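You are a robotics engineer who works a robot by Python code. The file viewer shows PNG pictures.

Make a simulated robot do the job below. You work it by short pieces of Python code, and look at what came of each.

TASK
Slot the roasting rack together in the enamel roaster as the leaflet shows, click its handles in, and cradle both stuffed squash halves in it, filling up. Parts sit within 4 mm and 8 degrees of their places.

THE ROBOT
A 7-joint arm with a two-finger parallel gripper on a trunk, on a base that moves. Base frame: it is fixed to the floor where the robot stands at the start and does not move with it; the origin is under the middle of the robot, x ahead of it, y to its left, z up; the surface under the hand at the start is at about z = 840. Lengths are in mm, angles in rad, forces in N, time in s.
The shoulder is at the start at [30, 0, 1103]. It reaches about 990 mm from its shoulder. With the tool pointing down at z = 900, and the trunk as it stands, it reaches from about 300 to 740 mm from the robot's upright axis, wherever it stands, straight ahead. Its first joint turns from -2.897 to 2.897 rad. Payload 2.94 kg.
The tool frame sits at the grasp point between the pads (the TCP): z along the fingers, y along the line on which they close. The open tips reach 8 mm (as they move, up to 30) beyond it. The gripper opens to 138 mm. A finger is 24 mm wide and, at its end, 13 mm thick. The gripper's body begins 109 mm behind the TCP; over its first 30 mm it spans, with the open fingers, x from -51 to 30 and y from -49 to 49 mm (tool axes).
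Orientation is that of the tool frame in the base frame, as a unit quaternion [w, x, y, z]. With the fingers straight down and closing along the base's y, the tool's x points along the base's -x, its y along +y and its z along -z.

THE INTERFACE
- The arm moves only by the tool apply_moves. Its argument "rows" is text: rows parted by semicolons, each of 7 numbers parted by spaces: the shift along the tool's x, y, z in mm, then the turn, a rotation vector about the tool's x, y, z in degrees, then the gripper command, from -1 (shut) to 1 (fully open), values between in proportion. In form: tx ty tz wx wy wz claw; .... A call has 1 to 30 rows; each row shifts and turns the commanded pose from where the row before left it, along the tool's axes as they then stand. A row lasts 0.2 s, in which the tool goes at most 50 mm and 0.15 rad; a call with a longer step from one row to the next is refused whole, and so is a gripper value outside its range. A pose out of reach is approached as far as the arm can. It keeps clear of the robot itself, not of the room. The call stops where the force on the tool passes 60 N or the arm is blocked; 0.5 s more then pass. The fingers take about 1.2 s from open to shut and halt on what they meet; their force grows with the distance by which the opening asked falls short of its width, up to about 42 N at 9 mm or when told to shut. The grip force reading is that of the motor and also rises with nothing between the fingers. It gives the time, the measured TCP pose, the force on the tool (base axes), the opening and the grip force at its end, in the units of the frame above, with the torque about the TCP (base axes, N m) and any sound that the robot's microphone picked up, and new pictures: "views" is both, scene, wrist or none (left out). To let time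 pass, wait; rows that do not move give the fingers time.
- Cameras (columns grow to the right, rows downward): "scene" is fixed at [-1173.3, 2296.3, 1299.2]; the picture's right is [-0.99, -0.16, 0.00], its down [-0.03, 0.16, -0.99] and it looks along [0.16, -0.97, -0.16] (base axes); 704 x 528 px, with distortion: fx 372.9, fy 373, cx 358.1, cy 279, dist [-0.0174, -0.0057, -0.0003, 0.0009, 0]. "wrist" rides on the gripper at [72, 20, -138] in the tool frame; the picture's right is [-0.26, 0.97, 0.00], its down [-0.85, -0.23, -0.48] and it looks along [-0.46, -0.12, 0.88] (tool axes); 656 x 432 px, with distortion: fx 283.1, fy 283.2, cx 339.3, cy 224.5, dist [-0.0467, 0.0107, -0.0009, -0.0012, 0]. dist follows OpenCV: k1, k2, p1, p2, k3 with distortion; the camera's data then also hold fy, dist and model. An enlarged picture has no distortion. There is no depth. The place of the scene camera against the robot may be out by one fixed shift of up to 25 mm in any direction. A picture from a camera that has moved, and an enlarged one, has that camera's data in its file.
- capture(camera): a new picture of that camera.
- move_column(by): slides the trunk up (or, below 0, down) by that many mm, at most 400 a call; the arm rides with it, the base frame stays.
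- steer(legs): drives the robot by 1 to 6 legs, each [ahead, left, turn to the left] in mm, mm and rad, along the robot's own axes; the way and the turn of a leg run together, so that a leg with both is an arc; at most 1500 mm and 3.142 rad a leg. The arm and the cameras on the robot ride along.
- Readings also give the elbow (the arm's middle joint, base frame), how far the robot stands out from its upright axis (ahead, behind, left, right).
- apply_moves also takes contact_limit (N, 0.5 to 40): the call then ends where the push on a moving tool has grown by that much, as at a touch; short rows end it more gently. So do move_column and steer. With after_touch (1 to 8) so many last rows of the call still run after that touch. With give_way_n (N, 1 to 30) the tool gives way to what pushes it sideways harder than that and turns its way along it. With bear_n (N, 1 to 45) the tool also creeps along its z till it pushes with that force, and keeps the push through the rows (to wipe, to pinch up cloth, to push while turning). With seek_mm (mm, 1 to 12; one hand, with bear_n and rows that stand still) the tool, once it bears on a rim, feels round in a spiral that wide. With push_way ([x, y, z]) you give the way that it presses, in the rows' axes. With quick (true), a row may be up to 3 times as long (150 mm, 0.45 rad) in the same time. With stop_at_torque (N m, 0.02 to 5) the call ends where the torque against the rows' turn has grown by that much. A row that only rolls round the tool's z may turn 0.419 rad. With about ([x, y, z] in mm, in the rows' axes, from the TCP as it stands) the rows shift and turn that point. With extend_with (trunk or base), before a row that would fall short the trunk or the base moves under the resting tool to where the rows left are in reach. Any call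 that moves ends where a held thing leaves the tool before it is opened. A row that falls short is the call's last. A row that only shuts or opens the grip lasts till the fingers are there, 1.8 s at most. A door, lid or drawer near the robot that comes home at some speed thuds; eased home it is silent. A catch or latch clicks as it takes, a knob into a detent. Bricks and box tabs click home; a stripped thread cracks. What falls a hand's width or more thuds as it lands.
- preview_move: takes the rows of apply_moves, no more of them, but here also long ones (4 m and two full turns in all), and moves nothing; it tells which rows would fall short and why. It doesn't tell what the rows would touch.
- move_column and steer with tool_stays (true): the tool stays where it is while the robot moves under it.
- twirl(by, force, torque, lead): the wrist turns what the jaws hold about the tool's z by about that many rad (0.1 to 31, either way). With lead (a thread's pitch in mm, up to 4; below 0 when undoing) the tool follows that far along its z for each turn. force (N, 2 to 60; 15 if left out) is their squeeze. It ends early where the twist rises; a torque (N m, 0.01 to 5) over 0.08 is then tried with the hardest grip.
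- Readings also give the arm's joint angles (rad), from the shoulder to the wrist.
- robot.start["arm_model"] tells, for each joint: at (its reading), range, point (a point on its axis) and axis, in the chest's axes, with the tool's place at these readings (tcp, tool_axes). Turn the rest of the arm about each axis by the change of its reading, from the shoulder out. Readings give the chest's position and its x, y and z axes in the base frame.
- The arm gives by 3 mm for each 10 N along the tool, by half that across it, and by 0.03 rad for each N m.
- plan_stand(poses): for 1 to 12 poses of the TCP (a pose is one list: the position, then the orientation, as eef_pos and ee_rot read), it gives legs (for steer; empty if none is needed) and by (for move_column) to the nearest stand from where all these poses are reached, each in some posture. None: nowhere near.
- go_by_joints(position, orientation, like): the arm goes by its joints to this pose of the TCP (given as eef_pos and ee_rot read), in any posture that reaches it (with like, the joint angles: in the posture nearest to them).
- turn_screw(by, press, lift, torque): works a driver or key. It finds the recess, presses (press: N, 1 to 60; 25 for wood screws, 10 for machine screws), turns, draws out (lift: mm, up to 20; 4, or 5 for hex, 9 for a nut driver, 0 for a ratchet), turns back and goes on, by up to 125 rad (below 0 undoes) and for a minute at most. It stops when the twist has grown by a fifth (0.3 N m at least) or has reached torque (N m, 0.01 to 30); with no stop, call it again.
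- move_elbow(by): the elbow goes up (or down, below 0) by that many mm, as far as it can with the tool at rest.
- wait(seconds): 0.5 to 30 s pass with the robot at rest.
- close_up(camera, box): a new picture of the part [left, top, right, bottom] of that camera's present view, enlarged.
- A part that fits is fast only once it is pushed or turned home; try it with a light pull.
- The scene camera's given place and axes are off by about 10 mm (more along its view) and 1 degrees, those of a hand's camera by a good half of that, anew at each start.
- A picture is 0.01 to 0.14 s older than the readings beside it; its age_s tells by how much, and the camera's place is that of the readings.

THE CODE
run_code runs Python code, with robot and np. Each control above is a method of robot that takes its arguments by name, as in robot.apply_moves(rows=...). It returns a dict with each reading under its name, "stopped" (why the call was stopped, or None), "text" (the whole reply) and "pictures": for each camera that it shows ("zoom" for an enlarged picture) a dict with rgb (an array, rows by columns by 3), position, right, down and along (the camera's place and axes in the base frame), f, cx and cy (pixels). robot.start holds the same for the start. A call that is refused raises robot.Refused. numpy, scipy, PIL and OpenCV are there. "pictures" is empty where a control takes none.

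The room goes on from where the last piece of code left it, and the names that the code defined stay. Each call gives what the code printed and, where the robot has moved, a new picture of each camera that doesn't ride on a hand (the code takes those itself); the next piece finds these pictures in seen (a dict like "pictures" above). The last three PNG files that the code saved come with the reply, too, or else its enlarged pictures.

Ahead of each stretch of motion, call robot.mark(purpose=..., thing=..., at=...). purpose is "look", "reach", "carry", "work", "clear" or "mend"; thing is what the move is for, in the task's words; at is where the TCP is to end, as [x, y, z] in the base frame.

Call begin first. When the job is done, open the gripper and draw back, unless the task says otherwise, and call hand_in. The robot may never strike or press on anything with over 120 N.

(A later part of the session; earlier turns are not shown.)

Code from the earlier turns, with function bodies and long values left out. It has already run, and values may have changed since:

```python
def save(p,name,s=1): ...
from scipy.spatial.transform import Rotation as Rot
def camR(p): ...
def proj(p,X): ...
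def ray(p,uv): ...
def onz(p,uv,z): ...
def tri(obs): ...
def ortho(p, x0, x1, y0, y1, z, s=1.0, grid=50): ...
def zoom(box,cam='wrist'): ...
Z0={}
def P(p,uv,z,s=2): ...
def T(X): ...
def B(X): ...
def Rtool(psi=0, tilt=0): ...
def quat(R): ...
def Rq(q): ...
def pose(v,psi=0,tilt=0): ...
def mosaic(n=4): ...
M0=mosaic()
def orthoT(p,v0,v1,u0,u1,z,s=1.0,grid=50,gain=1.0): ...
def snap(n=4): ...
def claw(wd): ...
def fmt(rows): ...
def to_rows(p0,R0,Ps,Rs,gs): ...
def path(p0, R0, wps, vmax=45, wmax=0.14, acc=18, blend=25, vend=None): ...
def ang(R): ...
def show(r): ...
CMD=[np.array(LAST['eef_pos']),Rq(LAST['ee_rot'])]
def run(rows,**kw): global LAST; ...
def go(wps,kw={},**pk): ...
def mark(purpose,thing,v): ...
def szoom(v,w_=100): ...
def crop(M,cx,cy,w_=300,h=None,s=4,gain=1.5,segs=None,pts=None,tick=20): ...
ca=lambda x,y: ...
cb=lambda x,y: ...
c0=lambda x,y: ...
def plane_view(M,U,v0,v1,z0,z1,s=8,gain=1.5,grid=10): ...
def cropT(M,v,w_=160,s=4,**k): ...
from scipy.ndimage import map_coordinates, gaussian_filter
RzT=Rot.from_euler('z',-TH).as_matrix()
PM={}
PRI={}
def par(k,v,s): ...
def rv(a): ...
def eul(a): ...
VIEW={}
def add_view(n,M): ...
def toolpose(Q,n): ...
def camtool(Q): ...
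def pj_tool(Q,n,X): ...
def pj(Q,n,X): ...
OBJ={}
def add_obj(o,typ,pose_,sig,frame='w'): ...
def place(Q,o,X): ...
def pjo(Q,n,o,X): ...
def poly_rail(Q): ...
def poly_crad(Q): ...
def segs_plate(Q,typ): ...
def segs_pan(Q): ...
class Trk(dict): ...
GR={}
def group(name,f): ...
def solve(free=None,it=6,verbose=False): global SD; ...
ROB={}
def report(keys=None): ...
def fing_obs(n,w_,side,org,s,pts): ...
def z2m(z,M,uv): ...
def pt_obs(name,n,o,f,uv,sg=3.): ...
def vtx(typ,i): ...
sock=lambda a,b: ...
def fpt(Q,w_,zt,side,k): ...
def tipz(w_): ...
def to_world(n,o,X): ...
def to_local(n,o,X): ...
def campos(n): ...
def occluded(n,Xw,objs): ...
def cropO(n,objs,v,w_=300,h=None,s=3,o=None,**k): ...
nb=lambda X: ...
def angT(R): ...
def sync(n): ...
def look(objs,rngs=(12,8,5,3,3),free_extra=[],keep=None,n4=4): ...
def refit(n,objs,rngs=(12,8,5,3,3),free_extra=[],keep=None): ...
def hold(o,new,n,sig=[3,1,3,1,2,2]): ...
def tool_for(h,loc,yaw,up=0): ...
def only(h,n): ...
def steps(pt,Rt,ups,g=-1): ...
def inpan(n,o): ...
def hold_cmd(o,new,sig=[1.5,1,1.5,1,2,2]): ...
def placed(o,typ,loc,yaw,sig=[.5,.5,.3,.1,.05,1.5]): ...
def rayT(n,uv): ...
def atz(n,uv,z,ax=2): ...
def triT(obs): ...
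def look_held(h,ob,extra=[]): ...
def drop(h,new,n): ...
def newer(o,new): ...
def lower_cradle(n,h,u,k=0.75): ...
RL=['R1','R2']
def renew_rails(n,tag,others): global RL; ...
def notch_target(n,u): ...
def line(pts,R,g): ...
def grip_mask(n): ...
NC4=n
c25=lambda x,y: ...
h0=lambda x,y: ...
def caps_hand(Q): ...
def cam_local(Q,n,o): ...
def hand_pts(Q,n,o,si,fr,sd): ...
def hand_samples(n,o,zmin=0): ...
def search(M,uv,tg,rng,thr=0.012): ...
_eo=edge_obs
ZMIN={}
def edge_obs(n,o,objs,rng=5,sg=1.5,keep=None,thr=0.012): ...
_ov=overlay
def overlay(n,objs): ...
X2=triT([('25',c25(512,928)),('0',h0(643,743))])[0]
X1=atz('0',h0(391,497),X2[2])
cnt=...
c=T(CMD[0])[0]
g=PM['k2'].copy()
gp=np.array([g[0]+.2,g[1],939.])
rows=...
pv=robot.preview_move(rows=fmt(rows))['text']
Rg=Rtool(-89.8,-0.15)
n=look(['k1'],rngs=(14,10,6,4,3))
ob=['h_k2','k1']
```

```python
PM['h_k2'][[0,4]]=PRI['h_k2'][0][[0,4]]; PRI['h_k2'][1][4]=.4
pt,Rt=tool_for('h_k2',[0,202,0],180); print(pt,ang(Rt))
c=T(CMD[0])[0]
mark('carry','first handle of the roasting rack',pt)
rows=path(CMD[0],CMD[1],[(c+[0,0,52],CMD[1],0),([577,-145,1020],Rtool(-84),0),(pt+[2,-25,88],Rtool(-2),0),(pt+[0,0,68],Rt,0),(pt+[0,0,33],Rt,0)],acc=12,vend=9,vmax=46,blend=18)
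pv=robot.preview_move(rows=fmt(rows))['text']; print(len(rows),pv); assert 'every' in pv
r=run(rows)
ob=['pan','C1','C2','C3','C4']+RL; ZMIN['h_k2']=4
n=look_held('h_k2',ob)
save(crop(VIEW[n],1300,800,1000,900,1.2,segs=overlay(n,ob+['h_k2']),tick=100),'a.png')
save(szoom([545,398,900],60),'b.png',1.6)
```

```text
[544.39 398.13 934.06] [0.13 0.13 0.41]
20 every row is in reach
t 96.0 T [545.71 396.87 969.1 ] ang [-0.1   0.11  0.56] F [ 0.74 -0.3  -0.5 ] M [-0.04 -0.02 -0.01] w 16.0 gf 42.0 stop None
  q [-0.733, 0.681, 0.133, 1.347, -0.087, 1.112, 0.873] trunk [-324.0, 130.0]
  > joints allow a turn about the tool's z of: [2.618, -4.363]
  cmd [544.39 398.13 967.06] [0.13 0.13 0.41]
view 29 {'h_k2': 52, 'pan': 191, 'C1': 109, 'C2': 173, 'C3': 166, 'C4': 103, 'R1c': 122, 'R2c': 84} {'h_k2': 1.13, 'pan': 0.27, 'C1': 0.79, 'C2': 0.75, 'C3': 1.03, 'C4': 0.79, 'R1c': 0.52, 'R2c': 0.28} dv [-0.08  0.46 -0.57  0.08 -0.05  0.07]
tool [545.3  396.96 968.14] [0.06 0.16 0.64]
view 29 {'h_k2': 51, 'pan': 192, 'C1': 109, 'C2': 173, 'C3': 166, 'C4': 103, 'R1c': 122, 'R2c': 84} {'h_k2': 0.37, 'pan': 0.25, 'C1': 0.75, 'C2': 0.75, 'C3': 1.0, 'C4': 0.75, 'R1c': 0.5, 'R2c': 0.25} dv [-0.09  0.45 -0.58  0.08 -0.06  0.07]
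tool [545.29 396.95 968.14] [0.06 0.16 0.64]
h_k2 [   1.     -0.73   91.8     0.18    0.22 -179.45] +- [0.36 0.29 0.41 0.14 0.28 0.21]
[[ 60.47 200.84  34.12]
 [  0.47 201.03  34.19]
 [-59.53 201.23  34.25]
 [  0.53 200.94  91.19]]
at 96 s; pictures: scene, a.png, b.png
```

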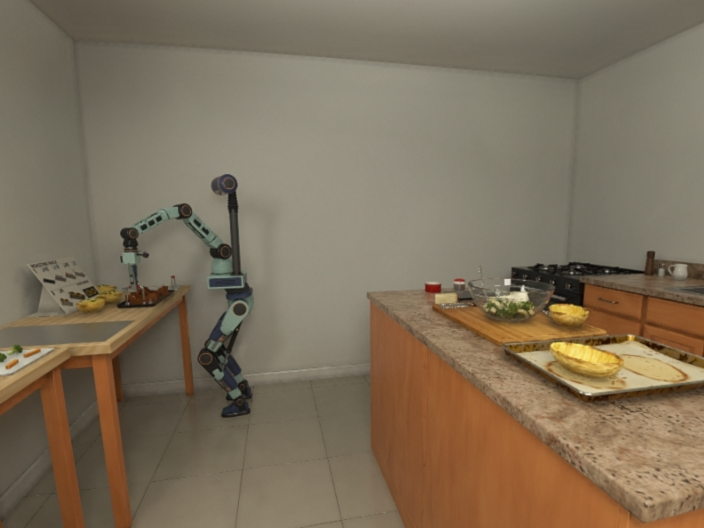

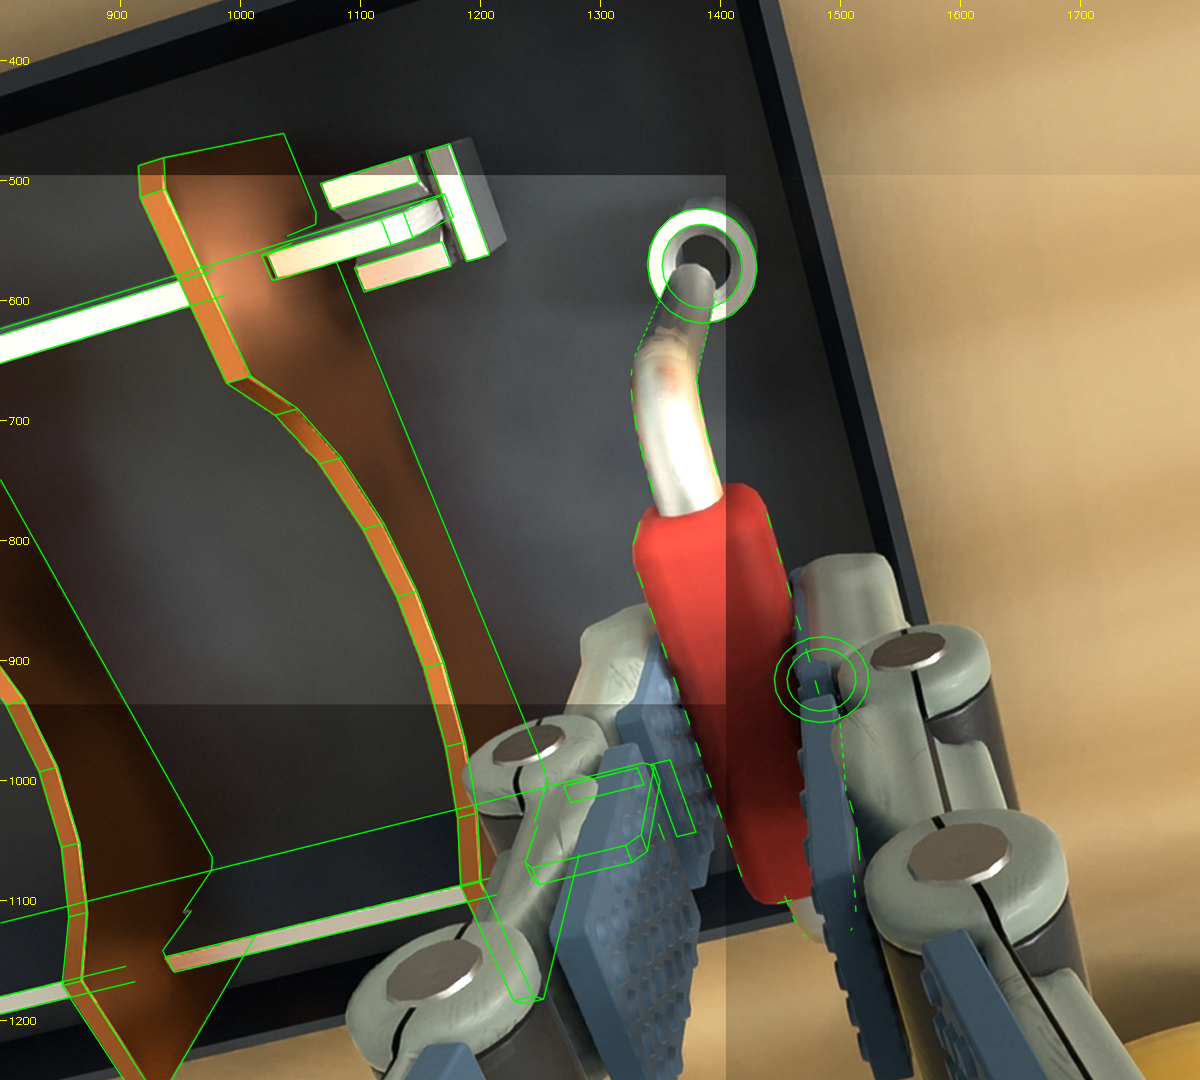

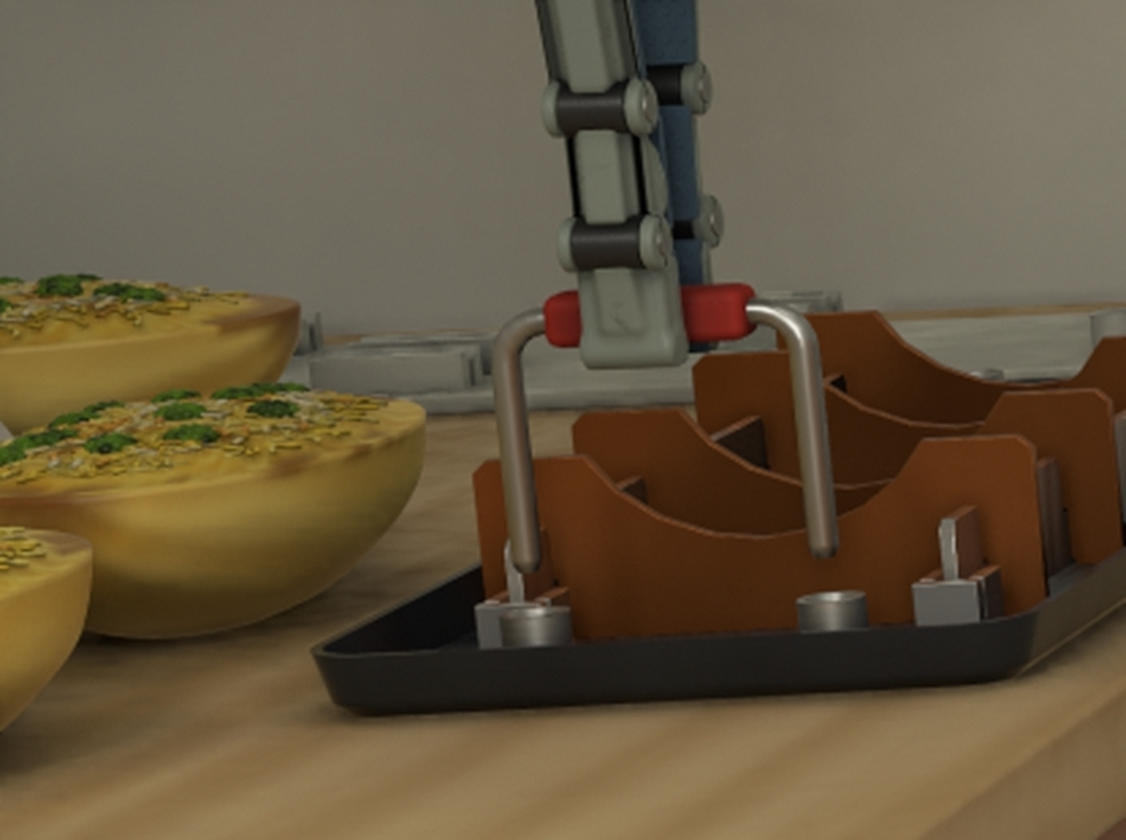

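```python
sync(n)
def lower_handle(h,u,k=0.9,lim=10):
    pt,Rt=tool_for(h,[0,u,0],180); c=T(CMD[0])[0]
    Rk=Rot.from_rotvec(Rot.from_matrix(Rt@CMD[1].T).as_rotvec()*0.6).as_matrix()@CMD[1]
    now=c+RzT@CMD[1]@PM[h][:3]; aim=pt+RzT@Rt@PM[h][:3]; aim[:2]=now[:2]+k*(aim[:2]-now[:2]); pk=aim-RzT@Rk@PM[h][:3]
    print('from',c,'to',pk,ang(Rk))
    ups=[u_ for u_ in [30,25.5,22,19,16,12.5,9,6,4,2,0,-1.5,-3,-4.5,-6] if u_<c[2]-pk[2]-2]
    return run(steps(pk,Rk,ups),contact_limit=lim)
r=lower_handle('h_k2',202); ZMIN['h_k2']=26
n=look_held('h_k2',ob)
save(crop(VIEW[n],1300,800,1000,900,1,segs=overlay(n,ob+['h_k2']),tick=100),'a.png')
save(szoom([545,398,900],60),'b.png',1.6)
```

```text
seen tool [545.29 396.95 968.14] [0.06 0.16 0.64] minus cmd [ 0.9  -1.18  1.08] [-0.07  0.03  0.23]
from [545.29 396.95 968.14] to [544.82 397.92 933.95] [0.17 0.19 0.59]
t 99.4 T [544.93 397.62 935.  ] ang [-0.1  -0.03  0.47] F [-3.76 -1.29 -0.2 ] M [ 0.02 -0.01  0.02] w 16.0 gf 41.6 stop stopped in row 15: the force on the tool changed by as much as was asked; the commanded pose now lies on the row's line, as far along as the tool got
  q [-0.738, 0.723, 0.129, 1.375, -0.091, 1.044, 0.878] trunk [-324.0, 130.0]
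  > joints allow a turn about the tool's z of: [2.793, -4.363]
  > heard: snap
  > stopped in row 15: the force on the tool changed by as much as was asked; the commanded pose now lies on the row's line, as far along as the tool got
  cmd [544.82 397.92 927.95] [0.17 0.19 0.59]
view 30 {'h_k2': 43, 'pan': 128, 'C1': 105, 'C2': 171, 'C3': 130, 'C4': 55, 'R1c': 109, 'R2c': 82} {'h_k2': 1.0, 'pan': 0.4, 'C1': 0.79, 'C2': 0.79, 'C3': 1.16, 'C4': 0.84, 'R1c': 0.61, 'R2c': 0.47} dv [ 0.25  0.85 -0.1   0.05 -0.09  0.09]
tool [544.35 398.31 934.88] [0.1  0.06 0.57]
view 30 {'h_k2': 43, 'pan': 129, 'C1': 105, 'C2': 171, 'C3': 131, 'C4': 54, 'R1c': 111, 'R2c': 82} {'h_k2': 0.49, 'pan': 0.46, 'C1': 0.76, 'C2': 0.75, 'C3': 1.21, 'C4': 0.9, 'R1c': 0.51, 'R2c': 0.49} dv [ 0.24  0.84 -0.1   0.06 -0.1   0.09]
tool [544.34 398.29 934.89] [0.1  0.07 0.58]
h_k2 [   0.87   -0.34   91.68    0.18    0.12 -179.72] +- [0.4  0.36 0.4  0.15 0.31 0.27]
[[ 59.5  202.51   1.01]
 [ -0.5  202.66   1.07]
 [-60.5  202.8    1.13]
 [ -0.45 202.36  58.07]]
at 99 s; pictures: scene, a.png, b.png
```

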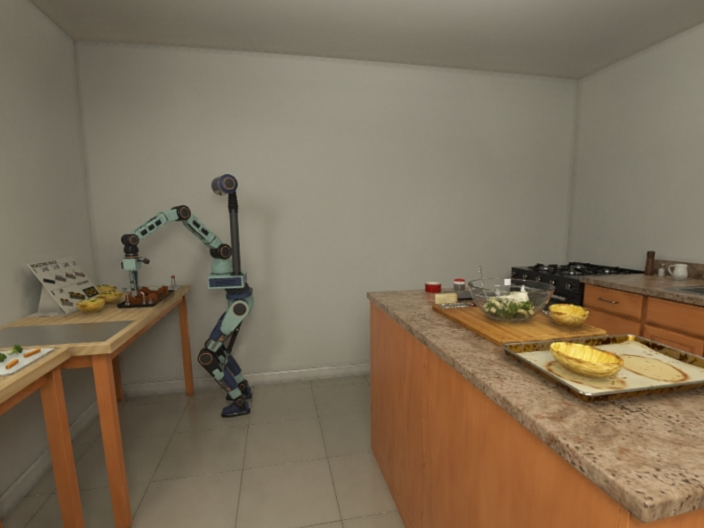

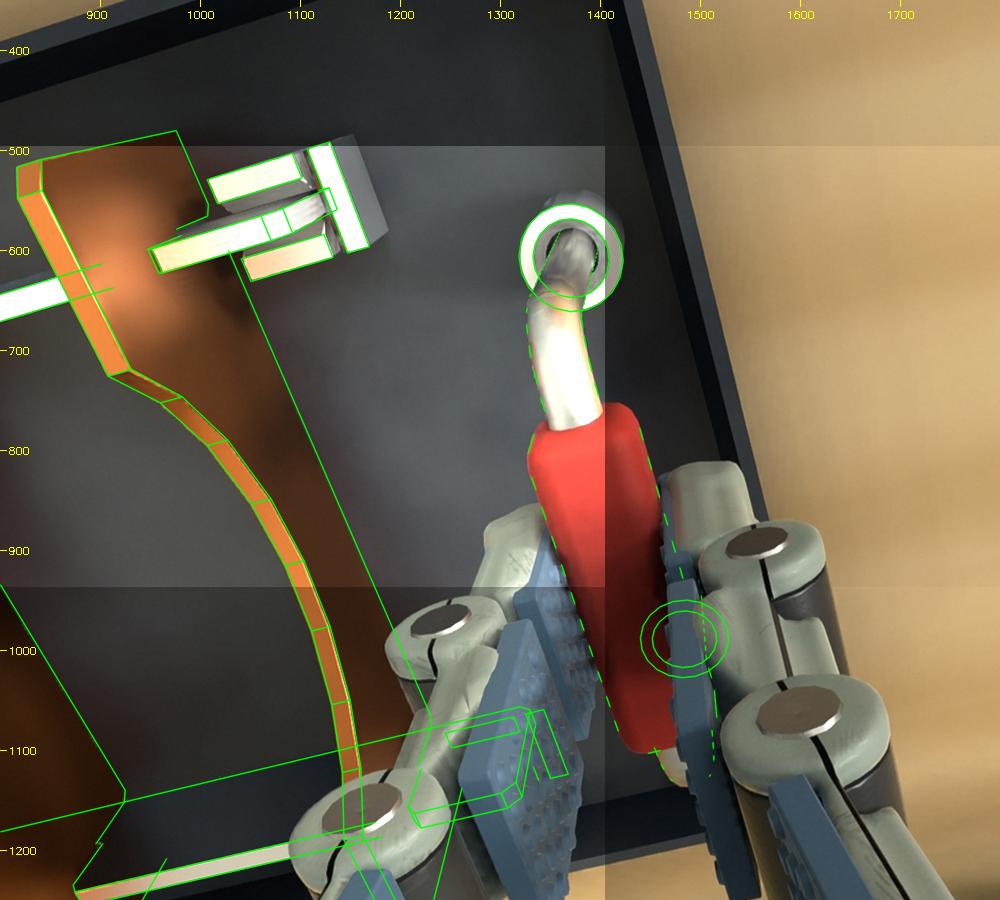

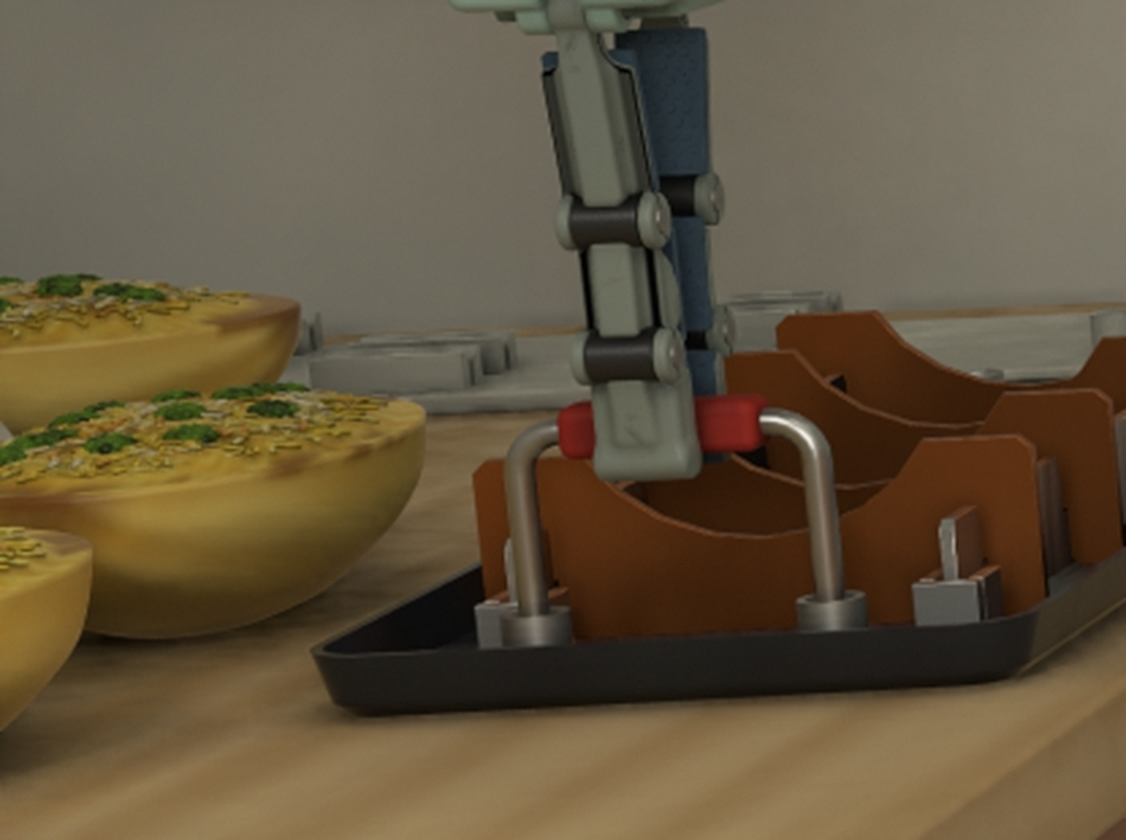

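```python
sync(n); c=T(CMD[0])[0]
mark('work','first handle of the roasting rack',c)
r=run([[0,0,1.5,0,0,0,-1]]*6,contact_limit=18)
r=run([[0,0,-0.6,0,0,0,-1]]*6,contact_limit=3.5)
n=look_held('h_k2',ob)
save(szoom([545,398,900],60),'b.png',1.6)
```

```text
seen tool [544.34 398.29 934.89] [0.1  0.07 0.58] minus cmd [-0.47  0.38  6.94] [-0.07 -0.12 -0.01]
t 100.7 T [544.93 397.62 935.  ] ang [-0.1  -0.03  0.47] F [-4.97 -2.95 15.6 ] M [-0.18  0.15  0.04] w 16.0 gf 41.6 stop None
  q [-0.738, 0.728, 0.127, 1.368, -0.091, 1.045, 0.878] trunk [-324.0, 130.0]
  > joints allow a turn about the tool's z of: [2.793, -4.363]
  cmd [544.35 398.38 925.89] [0.1  0.07 0.58]
t 102.2 T [544.93 397.62 935.  ] ang [-0.1  -0.    0.58] F [-2.99 -0.73  9.6 ] M [-0.18  0.12  0.01] w 16.0 gf 41.8 stop None
  q [-0.738, 0.724, 0.127, 1.374, -0.091, 1.044, 0.878] trunk [-324.0, 130.0]
  > joints allow a turn about the tool's z of: [2.793, -4.363]
  cmd [544.35 398.35 929.49] [0.1  0.07 0.58]
view 31 {'h_k2': 43, 'pan': 127, 'C1': 105, 'C2': 169, 'C3': 131, 'C4': 53, 'R1c': 109, 'R2c': 82} {'h_k2': 0.5, 'pan': 0.43, 'C1': 0.8, 'C2': 0.8, 'C3': 1.05, 'C4': 0.89, 'R1c': 0.56, 'R2c': 0.45} dv [ 0.22  0.82 -0.09  0.02 -0.1   0.1 ]
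tool [544.32 398.26 934.91] [0.11 0.09 0.6 ]
view 31 {'h_k2': 43, 'pan': 127, 'C1': 105, 'C2': 169, 'C3': 133, 'C4': 52, 'R1c': 109, 'R2c': 82} {'h_k2': 0.51, 'pan': 0.49, 'C1': 0.75, 'C2': 0.76, 'C3': 1.0, 'C4': 1.01, 'R1c': 0.52, 'R2c': 0.49} dv [ 0.21  0.82 -0.06  0.03 -0.1   0.1 ]
tool [544.31 398.25 934.93] [0.11 0.09 0.61]
h_k2 [   0.92   -0.24   91.69    0.2     0.13 -179.79] +- [0.41 0.37 0.41 0.15 0.31 0.27]
[[ 59.45 202.6    1.06]
 [ -0.55 202.76   1.1 ]
 [-60.55 202.92   1.14]
 [ -0.51 202.37  58.1 ]]
at 102 s; pictures: scene, b.png
```

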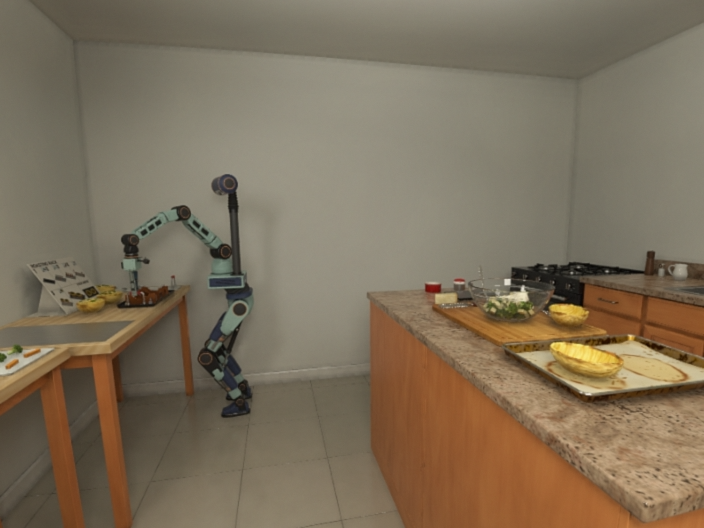

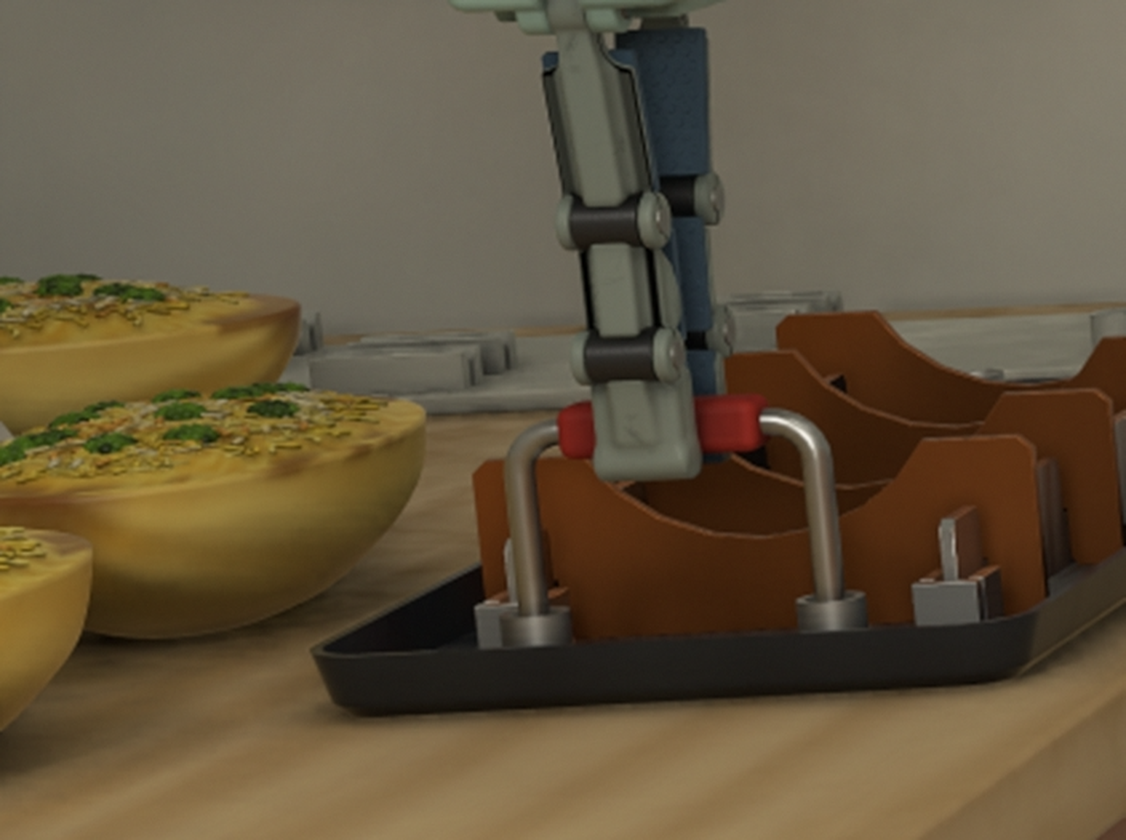

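```python
r=run([[0,0,-3,0,0,0,-1],[0,0,-2.6,0,0,0,-1],[0,0,-1.6,0,0,0,-1],[0,0,-1.2,0,0,0,-1]])
n=look_held('h_k2',ob)
save(szoom([545,398,900],60),'b.png',1.6)
```

```text
t 103.2 T [544.97 397.71 935.  ] ang [-0.1  -0.03  0.47] F [-3.53 -0.73 -6.  ] M [ 0.06 -0.13  0.01] w 16.0 gf 41.7 stop None
  q [-0.738, 0.721, 0.127, 1.377, -0.091, 1.044, 0.878] trunk [-324.0, 130.0]
  > joints allow a turn about the tool's z of: [2.618, -4.363]
  cmd [544.34 398.26 937.89] [0.1  0.07 0.58]
view 32 {'h_k2': 44, 'pan': 126, 'C1': 105, 'C2': 171, 'C3': 130, 'C4': 55, 'R1c': 110, 'R2c': 82} {'h_k2': 0.5, 'pan': 0.41, 'C1': 0.92, 'C2': 0.79, 'C3': 1.16, 'C4': 0.81, 'R1c': 0.57, 'R2c': 0.44} dv [ 0.23  0.82 -0.09  0.04 -0.08  0.1 ]
tool [544.36 398.33 934.9 ] [0.11 0.05 0.54]
view 32 {'h_k2': 44, 'pan': 127, 'C1': 104, 'C2': 171, 'C3': 133, 'C4': 55, 'R1c': 110, 'R2c': 82} {'h_k2': 0.37, 'pan': 0.49, 'C1': 0.99, 'C2': 0.76, 'C3': 1.01, 'C4': 0.76, 'R1c': 0.51, 'R2c': 0.49} dv [ 0.22  0.81 -0.08  0.05 -0.09  0.1 ]
tool [544.35 398.32 934.91] [0.11 0.06 0.54]
h_k2 [   0.9    -0.28   91.66    0.17    0.17 -179.77] +- [0.4  0.36 0.4  0.14 0.3  0.27]
[[ 59.47 202.56   0.99]
 [ -0.53 202.69   1.11]
 [-60.53 202.83   1.22]
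 [ -0.42 202.38  58.1 ]]
at 103 s; pictures: scene, b.png
```

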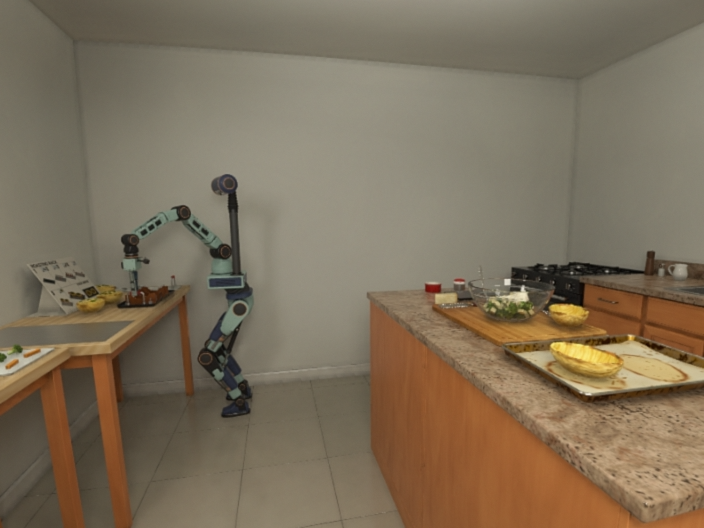

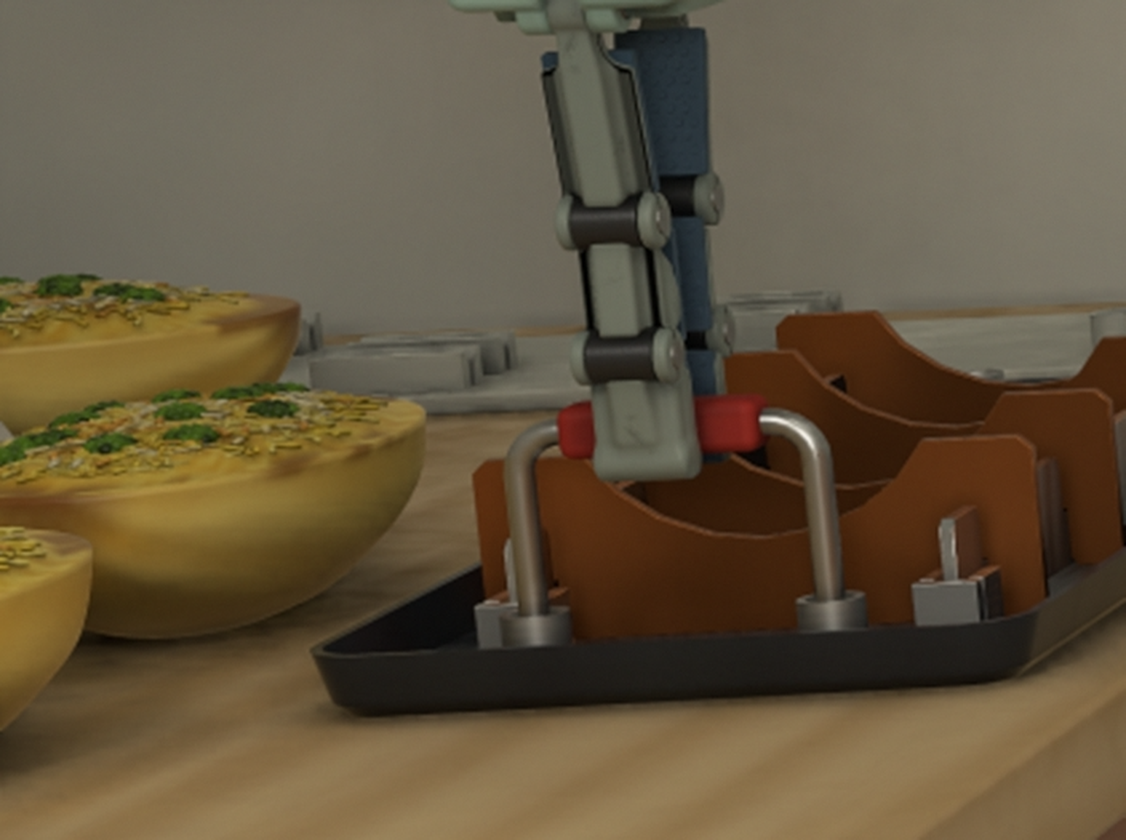

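```python
drop('h_k2','K2',n); ZMIN['K2']=26
CMD[0]=CMD[0]+B([1,0,0])[0]
c=T(CMD[0])[0]; g=PM['k1'].copy(); gp=np.array([g[0],g[1],939.]); Rg=Rtool(g[3]-180)
rows=path(CMD[0],CMD[1],[(c+[0,0,38],CMD[1],34),([541,360,992],Rtool(-5),34),(gp+[2,28,52],Rtool(-87,0),34),(gp+[0,0,32],Rg,34)],acc=14,vend=10,blend=16,vmax=48)
pv=robot.preview_move(rows=fmt(rows))['text']; print(len(rows),pv); assert 'every' in pv
mark('clear','first handle of the roasting rack',c+[0,0,38])
r=run([[0,0,0,0,0,0,claw(34)]])
mark('reach','second handle of the roasting rack',gp)
r=run(rows)
n=look(['k1'],rngs=(14,10,6,4,3)); sync(n); print(gp); c=T(CMD[0])[0]
assert r['stopped'] is None and np.linalg.norm(c[:2]-gp[:2])<5 and abs(PM['v'+n][:3]).max()<2.5
Rg=Rot.from_rotvec(Rot.from_matrix(Rg@CMD[1].T).as_rotvec()*0.65).as_matrix()@CMD[1]
r=run(line([gp+[0,0,23],gp+[0,0,12],gp+[0,0,4],gp],Rg,claw(34))+[[0,0,0,0,0,0,-1]])
n=look([],rngs=(3,)); sync(n); hold_cmd('k1','h_k1',[1.5,1,1,1,.5,3]); ob=['h_k1']
refit(n,ob,(14,10,8,5,3,3),['h_k1']); report(['h_k1']); print(PRI['h_k1'][0])
save(crop(VIEW[n],1400,900,1000,900,1,segs=overlay(n,ob),tick=100),'a.png')
save(szoom([545,100,920],100),'b.png',1.4)
```

```text
17 every row is in reach
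t 104.4 T [544.93 397.62 935.1 ] ang [-0.1  -0.03  0.47] F [0.17 0.15 0.  ] M [ 0.    0.01 -0.01] w 33.8 gf 0.0 stop None
  q [-0.738, 0.721, 0.127, 1.377, -0.091, 1.042, 0.878] trunk [-324.0, 130.0]
  > mean force: [-0.15, -0.06, -0.19]
  > joints allow a turn about the tool's z of: [2.793, -4.363]
  cmd [545.34 398.26 937.89] [0.1  0.07 0.58]
t 108.4 T [ 501.02 -188.62  972.3 ] ang [-89.73  -0.     0.  ] F [ 0.13 -0.48  0.6 ] M [-0.01  0.    0.05] w 33.8 gf 0.0 stop None
  q [0.0, 0.216, -0.464, 2.098, 0.129, 0.853, 1.025] trunk [-324.0, 130.0]
  > joints allow a turn about the tool's z of: [2.793, -4.189]
  cmd [ 498.68 -189.55  971.  ] [-89.9  -0.    0. ]
view 33 {'k1': 68} {'k1': 0.48} dv [ 0.07  0.18 -0.19  0.01  0.03  0.05]
tool [ 500.91 -188.55  971.92] [-89.66  -0.05  -0.07]
seen tool [ 500.91 -188.55  971.92] [-89.66  -0.05  -0.07] minus cmd [2.23 1.   0.92] [ 0.23 -0.05 -0.07]
[ 498.68 -189.55  939.  ]
t 110.2 T [ 496.45 -190.33  938.9 ] ang [-90.24   0.03   0.16] F [ 0.45  0.04 -0.3 ] M [ 0.03 -0.01  0.04] w 16.1 gf 42.0 stop None
  q [0.023, 0.274, -0.452, 2.142, 0.175, 0.757, 0.986] trunk [-324.0, 130.0]
  > joints allow a turn about the tool's z of: [2.793, -5.061]
  cmd [ 498.68 -189.55  939.  ] [-89.81  -0.02  -0.02]
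view 34 {} {} dv [0. 0. 0. 0. 0. 0.]
tool [ 497.   -189.89  939.09] [-90.22  -0.03   0.1 ]
seen tool [ 497.   -189.89  939.09] [-90.22  -0.03   0.1 ] minus cmd [-1.68 -0.34  0.09] [-0.4  -0.01  0.13]
view 34 {'h_k1': 45} {'h_k1': 0.47} dv [0. 0. 0. 0. 0. 0.]
tool [ 497.   -189.89  939.09] [-90.22  -0.03   0.1 ]
h_k1 [   0.3     1.3    92.96    0.12   -0.01 -181.12] +- [0.45 0.41 0.5  0.15 0.33 0.29]
[   0.3    -0.15   93.1    -0.32   -0.16 -179.76]
at 110 s; pictures: scene, a.png, b.png
```

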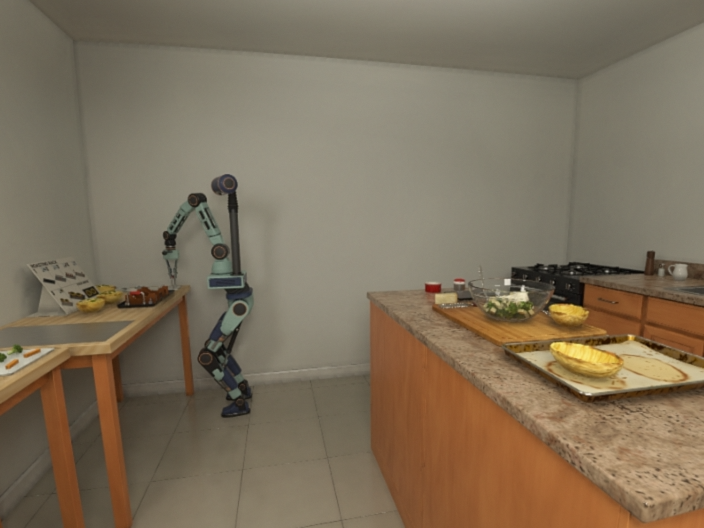

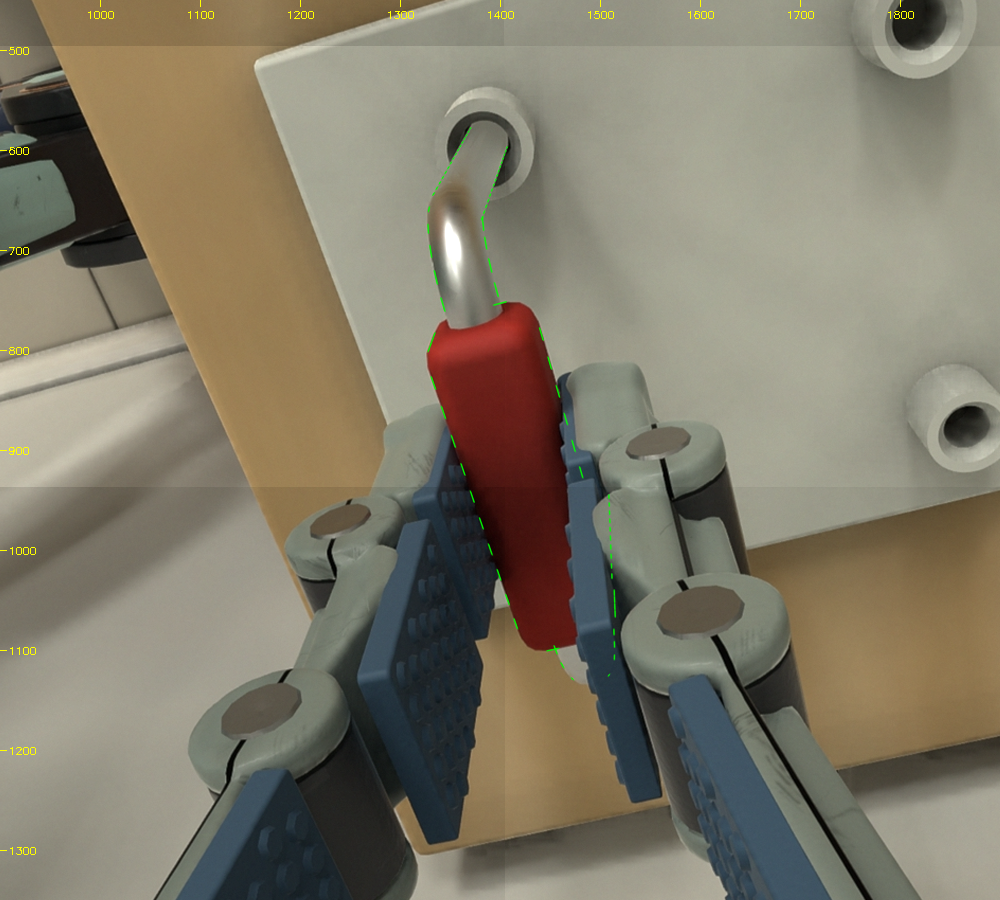

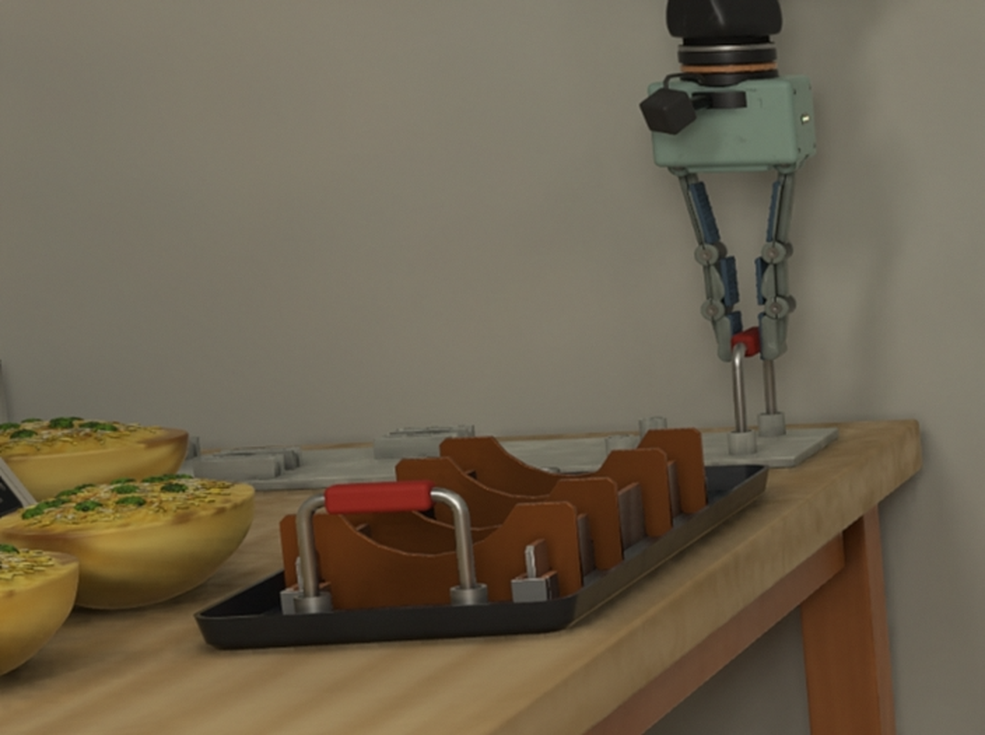

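```python
pt,Rt=tool_for('h_k1',[0,-202,0],180); print(pt,ang(Rt))
c=T(CMD[0])[0]
mark('carry','second handle of the roasting rack',pt)
rows=path(CMD[0],CMD[1],[(c+[0,0,38],CMD[1],0),(c+[5,20,52],Rtool(-84),0),(pt+[-4,-16,57],Rtool(-4),0),(pt+[0,0,48],Rt,0),(pt+[0,0,33],Rt,0)],acc=12,vend=9,vmax=46,blend=16)
pv=robot.preview_move(rows=fmt(rows))['text']; print(len(rows),pv); assert 'every' in pv
r=run(rows)
ob=['pan','C2','C3','C4']+RL; ZMIN['h_k1']=4
n=look_held('h_k1',ob,['C4'])
save(crop(VIEW[n],1500,800,1000,900,1.2,segs=overlay(n,ob+['h_k1']),tick=100),'a.png')
save(szoom([545,-5,900],60),'b.png',1.6)
```

```text
[544.9   -5.26 935.12] [ 0.19 -0.02 -1.12]
17 every row is in reach
t 114.1 T [543.85  -5.75 966.3 ] ang [ 0.38  0.32 -1.35] F [ 0.3  -0.34 -0.4 ] M [-0.02  0.01  0.02] w 16.1 gf 42.0 stop None
  q [-0.185, 0.229, -0.117, 2.073, 0.005, 0.838, 0.061] trunk [-324.0, 130.0]
  > joints allow a turn about the tool's z of: [3.84, -4.014]
  cmd [544.9   -5.26 968.12] [ 0.19 -0.02 -1.12]
view 35 {'h_k1': 50, 'pan': 141, 'C2': 32, 'C3': 166, 'C4': 166, 'R1c': 101, 'R2c': 121} {'h_k1': 0.75, 'pan': 0.48, 'C2': 0.36, 'C3': 0.27, 'C4': 0.48, 'R1c': 0.52, 'R2c': 0.5} dv [-0.4   0.95  0.77 -0.12 -0.01 -0.03]
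tool [543.84  -4.12 967.67] [ 0.38  0.32 -1.45]
view 35 {'h_k1': 50, 'pan': 141, 'C2': 32, 'C3': 166, 'C4': 166, 'R1c': 101, 'R2c': 123} {'h_k1': 0.48, 'pan': 0.26, 'C2': 0.51, 'C3': 0.26, 'C4': 0.25, 'R1c': 0.5, 'R2c': 0.5} dv [-0.36  0.87  0.7  -0.08 -0.   -0.02]
tool [543.89  -4.2  967.6 ] [ 0.4   0.32 -1.41]
h_k1 [   0.44    1.25   92.82    0.05    0.05 -181.04] +- [0.41 0.37 0.52 0.15 0.3  0.27]
C4 [545.39  63.59 842.33  -0.05  -0.03  -0.15] +- [0.04 0.08 0.05 0.03 0.06 0.11]
[[  59.41 -201.17   32.9 ]
 [  -0.59 -201.46   32.63]
 [ -60.59 -201.75   32.35]
 [  -0.85 -201.1    89.62]]
at 114 s; pictures: scene, a.png, b.png
```

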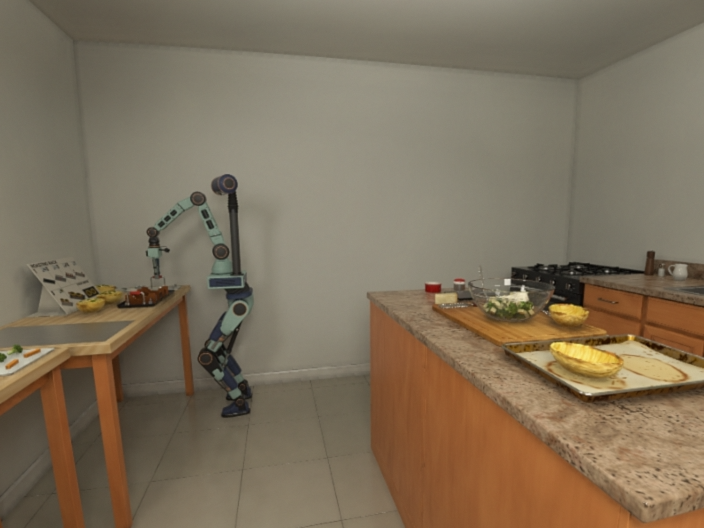

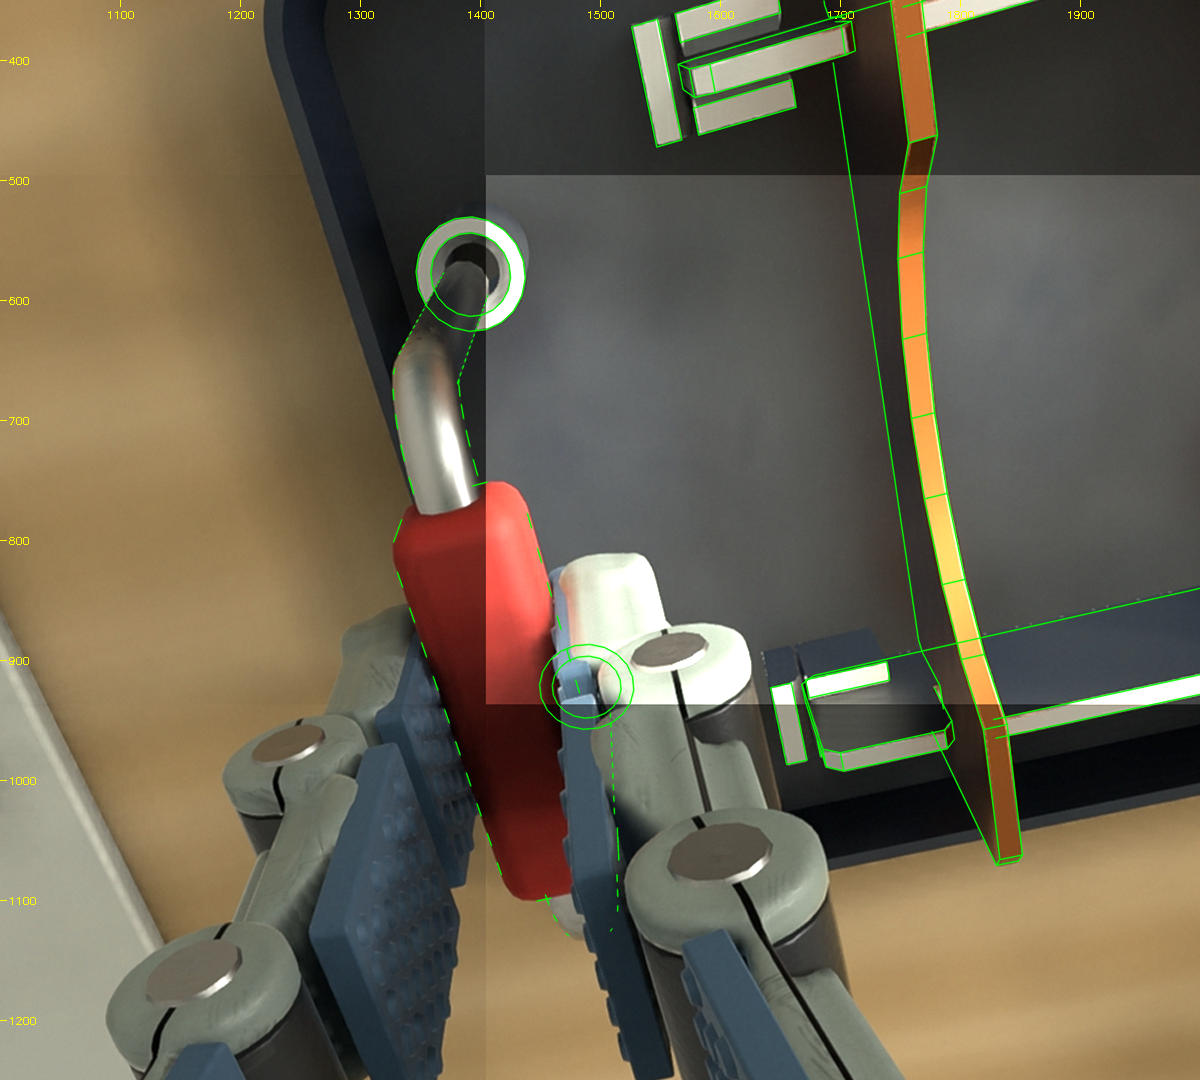

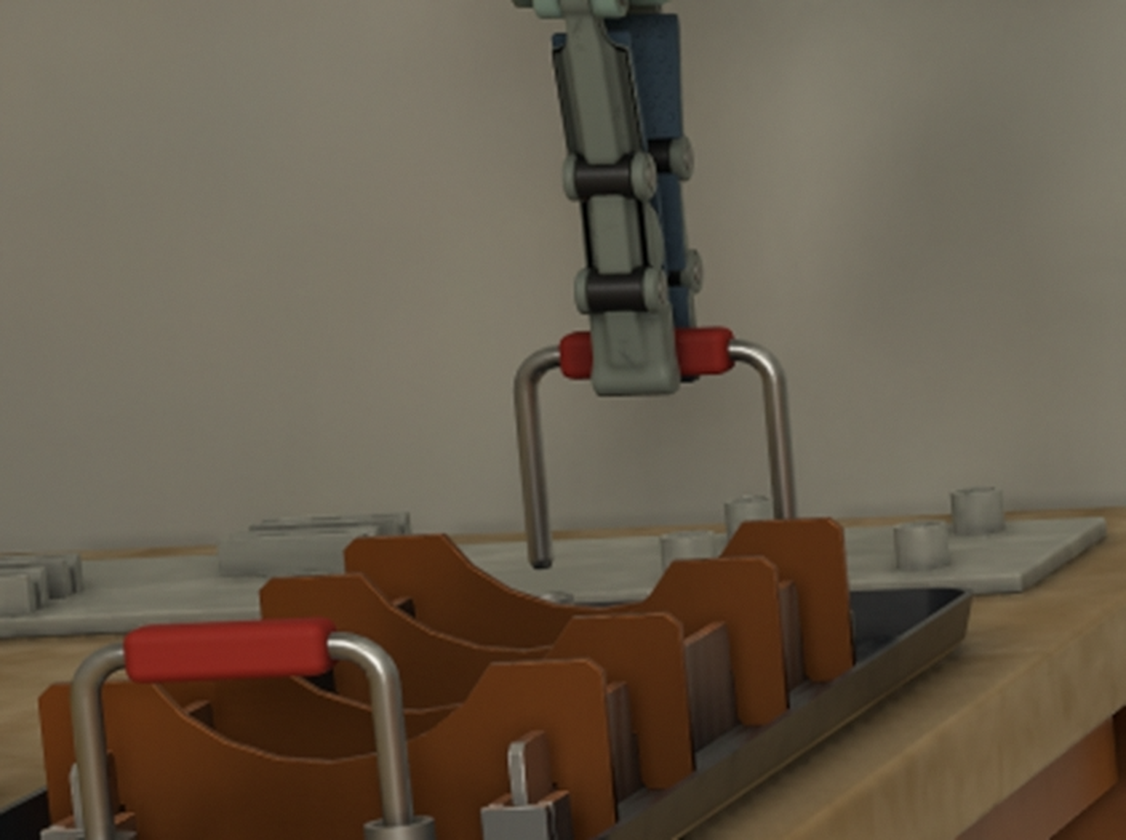

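```python
sync(n)
def lower_handle(h,u,k=0.8,lim=14):
    pt,Rt=tool_for(h,[0,u,0],180); c=T(CMD[0])[0]
    Rk=Rot.from_rotvec(Rot.from_matrix(Rt@CMD[1].T).as_rotvec()*0.6).as_matrix()@CMD[1]
    now=c+RzT@CMD[1]@PM[h][:3]; aim=pt+RzT@Rt@PM[h][:3]; aim[:2]=now[:2]+k*(aim[:2]-now[:2]); pk=aim-RzT@Rk@PM[h][:3]
    print('from',c,'to',pk,ang(Rk))
    ups=[u_ for u_ in [30,25.5,22,19,16,12.5,9,6,4,2,0,-2,-4,-6,-8,-10] if u_<c[2]-pk[2]-2]
    return run(steps(pk,Rk,ups),contact_limit=lim)
mark('work','second handle of the roasting rack',pt+[0,0,1])
r=lower_handle('h_k1',-202); ZMIN['h_k1']=26
n=look_held('h_k1',ob)
save(crop(VIEW[n],1500,800,1000,900,1,segs=overlay(n,ob+['h_k1']),tick=100),'a.png')
save(szoom([545,-5,900],60),'b.png',1.4)
```

```text
seen tool [543.89  -4.2  967.6 ] [ 0.4   0.32 -1.41] minus cmd [-1.01  1.06 -0.52] [ 0.21  0.34 -0.29]
from [543.89  -4.2  967.6 ] to [544.63  -4.99 934.97] [ 0.23  0.16 -1.19]
t 117.5 T [545.56  -5.25 935.9 ] ang [ 0.37  0.05 -0.94] F [0.13 0.59 0.2 ] M [ 0.19 -0.1  -0.02] w 16.1 gf 41.9 stop stopped in row 15: the force on the tool changed by as much as was asked; the commanded pose now lies on the row's line, as far along as the tool got
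  q [-0.171, 0.29, -0.112, 2.096, 0.023, 0.759, 0.04] trunk [-324.0, 130.0]
  > joints allow a turn about the tool's z of: [3.84, -4.014]
  > heard: snap
  > stopped in row 15: the force on the tool changed by as much as was asked; the commanded pose now lies on the row's line, as far along as the tool got
  cmd [544.63  -4.99 924.97] [ 0.23  0.16 -1.19]
view 36 {'h_k1': 38, 'pan': 144, 'C2': 7, 'C3': 162, 'C4': 164, 'R1c': 84, 'R2c': 91} {'h_k1': 0.5, 'pan': 0.26, 'C2': 0.49, 'C3': 0.45, 'C4': 0.26, 'R1c': 0.51, 'R2c': 0.49} dv [-0.04  0.34  0.49 -0.05  0.06  0.04]
tool [544.74  -5.05 936.33] [ 0.39 -0.05 -0.98]
view 36 {'h_k1': 39, 'pan': 144, 'C2': 7, 'C3': 162, 'C4': 164, 'R1c': 84, 'R2c': 91} {'h_k1': 0.51, 'pan': 0.26, 'C2': 0.51, 'C3': 0.49, 'C4': 0.25, 'R1c': 0.48, 'R2c': 0.5} dv [-0.05  0.34  0.49 -0.05  0.05  0.04]
tool [544.74  -5.05 936.33] [ 0.39 -0.05 -0.98]
h_k1 [   0.19    0.91   92.78    0.22   -0.15 -180.9 ] +- [0.48 0.47 0.54 0.17 0.35 0.34]
[[  59.89 -201.83    1.51]
 [  -0.11 -201.93    1.4 ]
 [ -60.11 -202.04    1.29]
 [  -0.21 -201.86   58.4 ]]
at 118 s; pictures: scene, a.png, b.png
```

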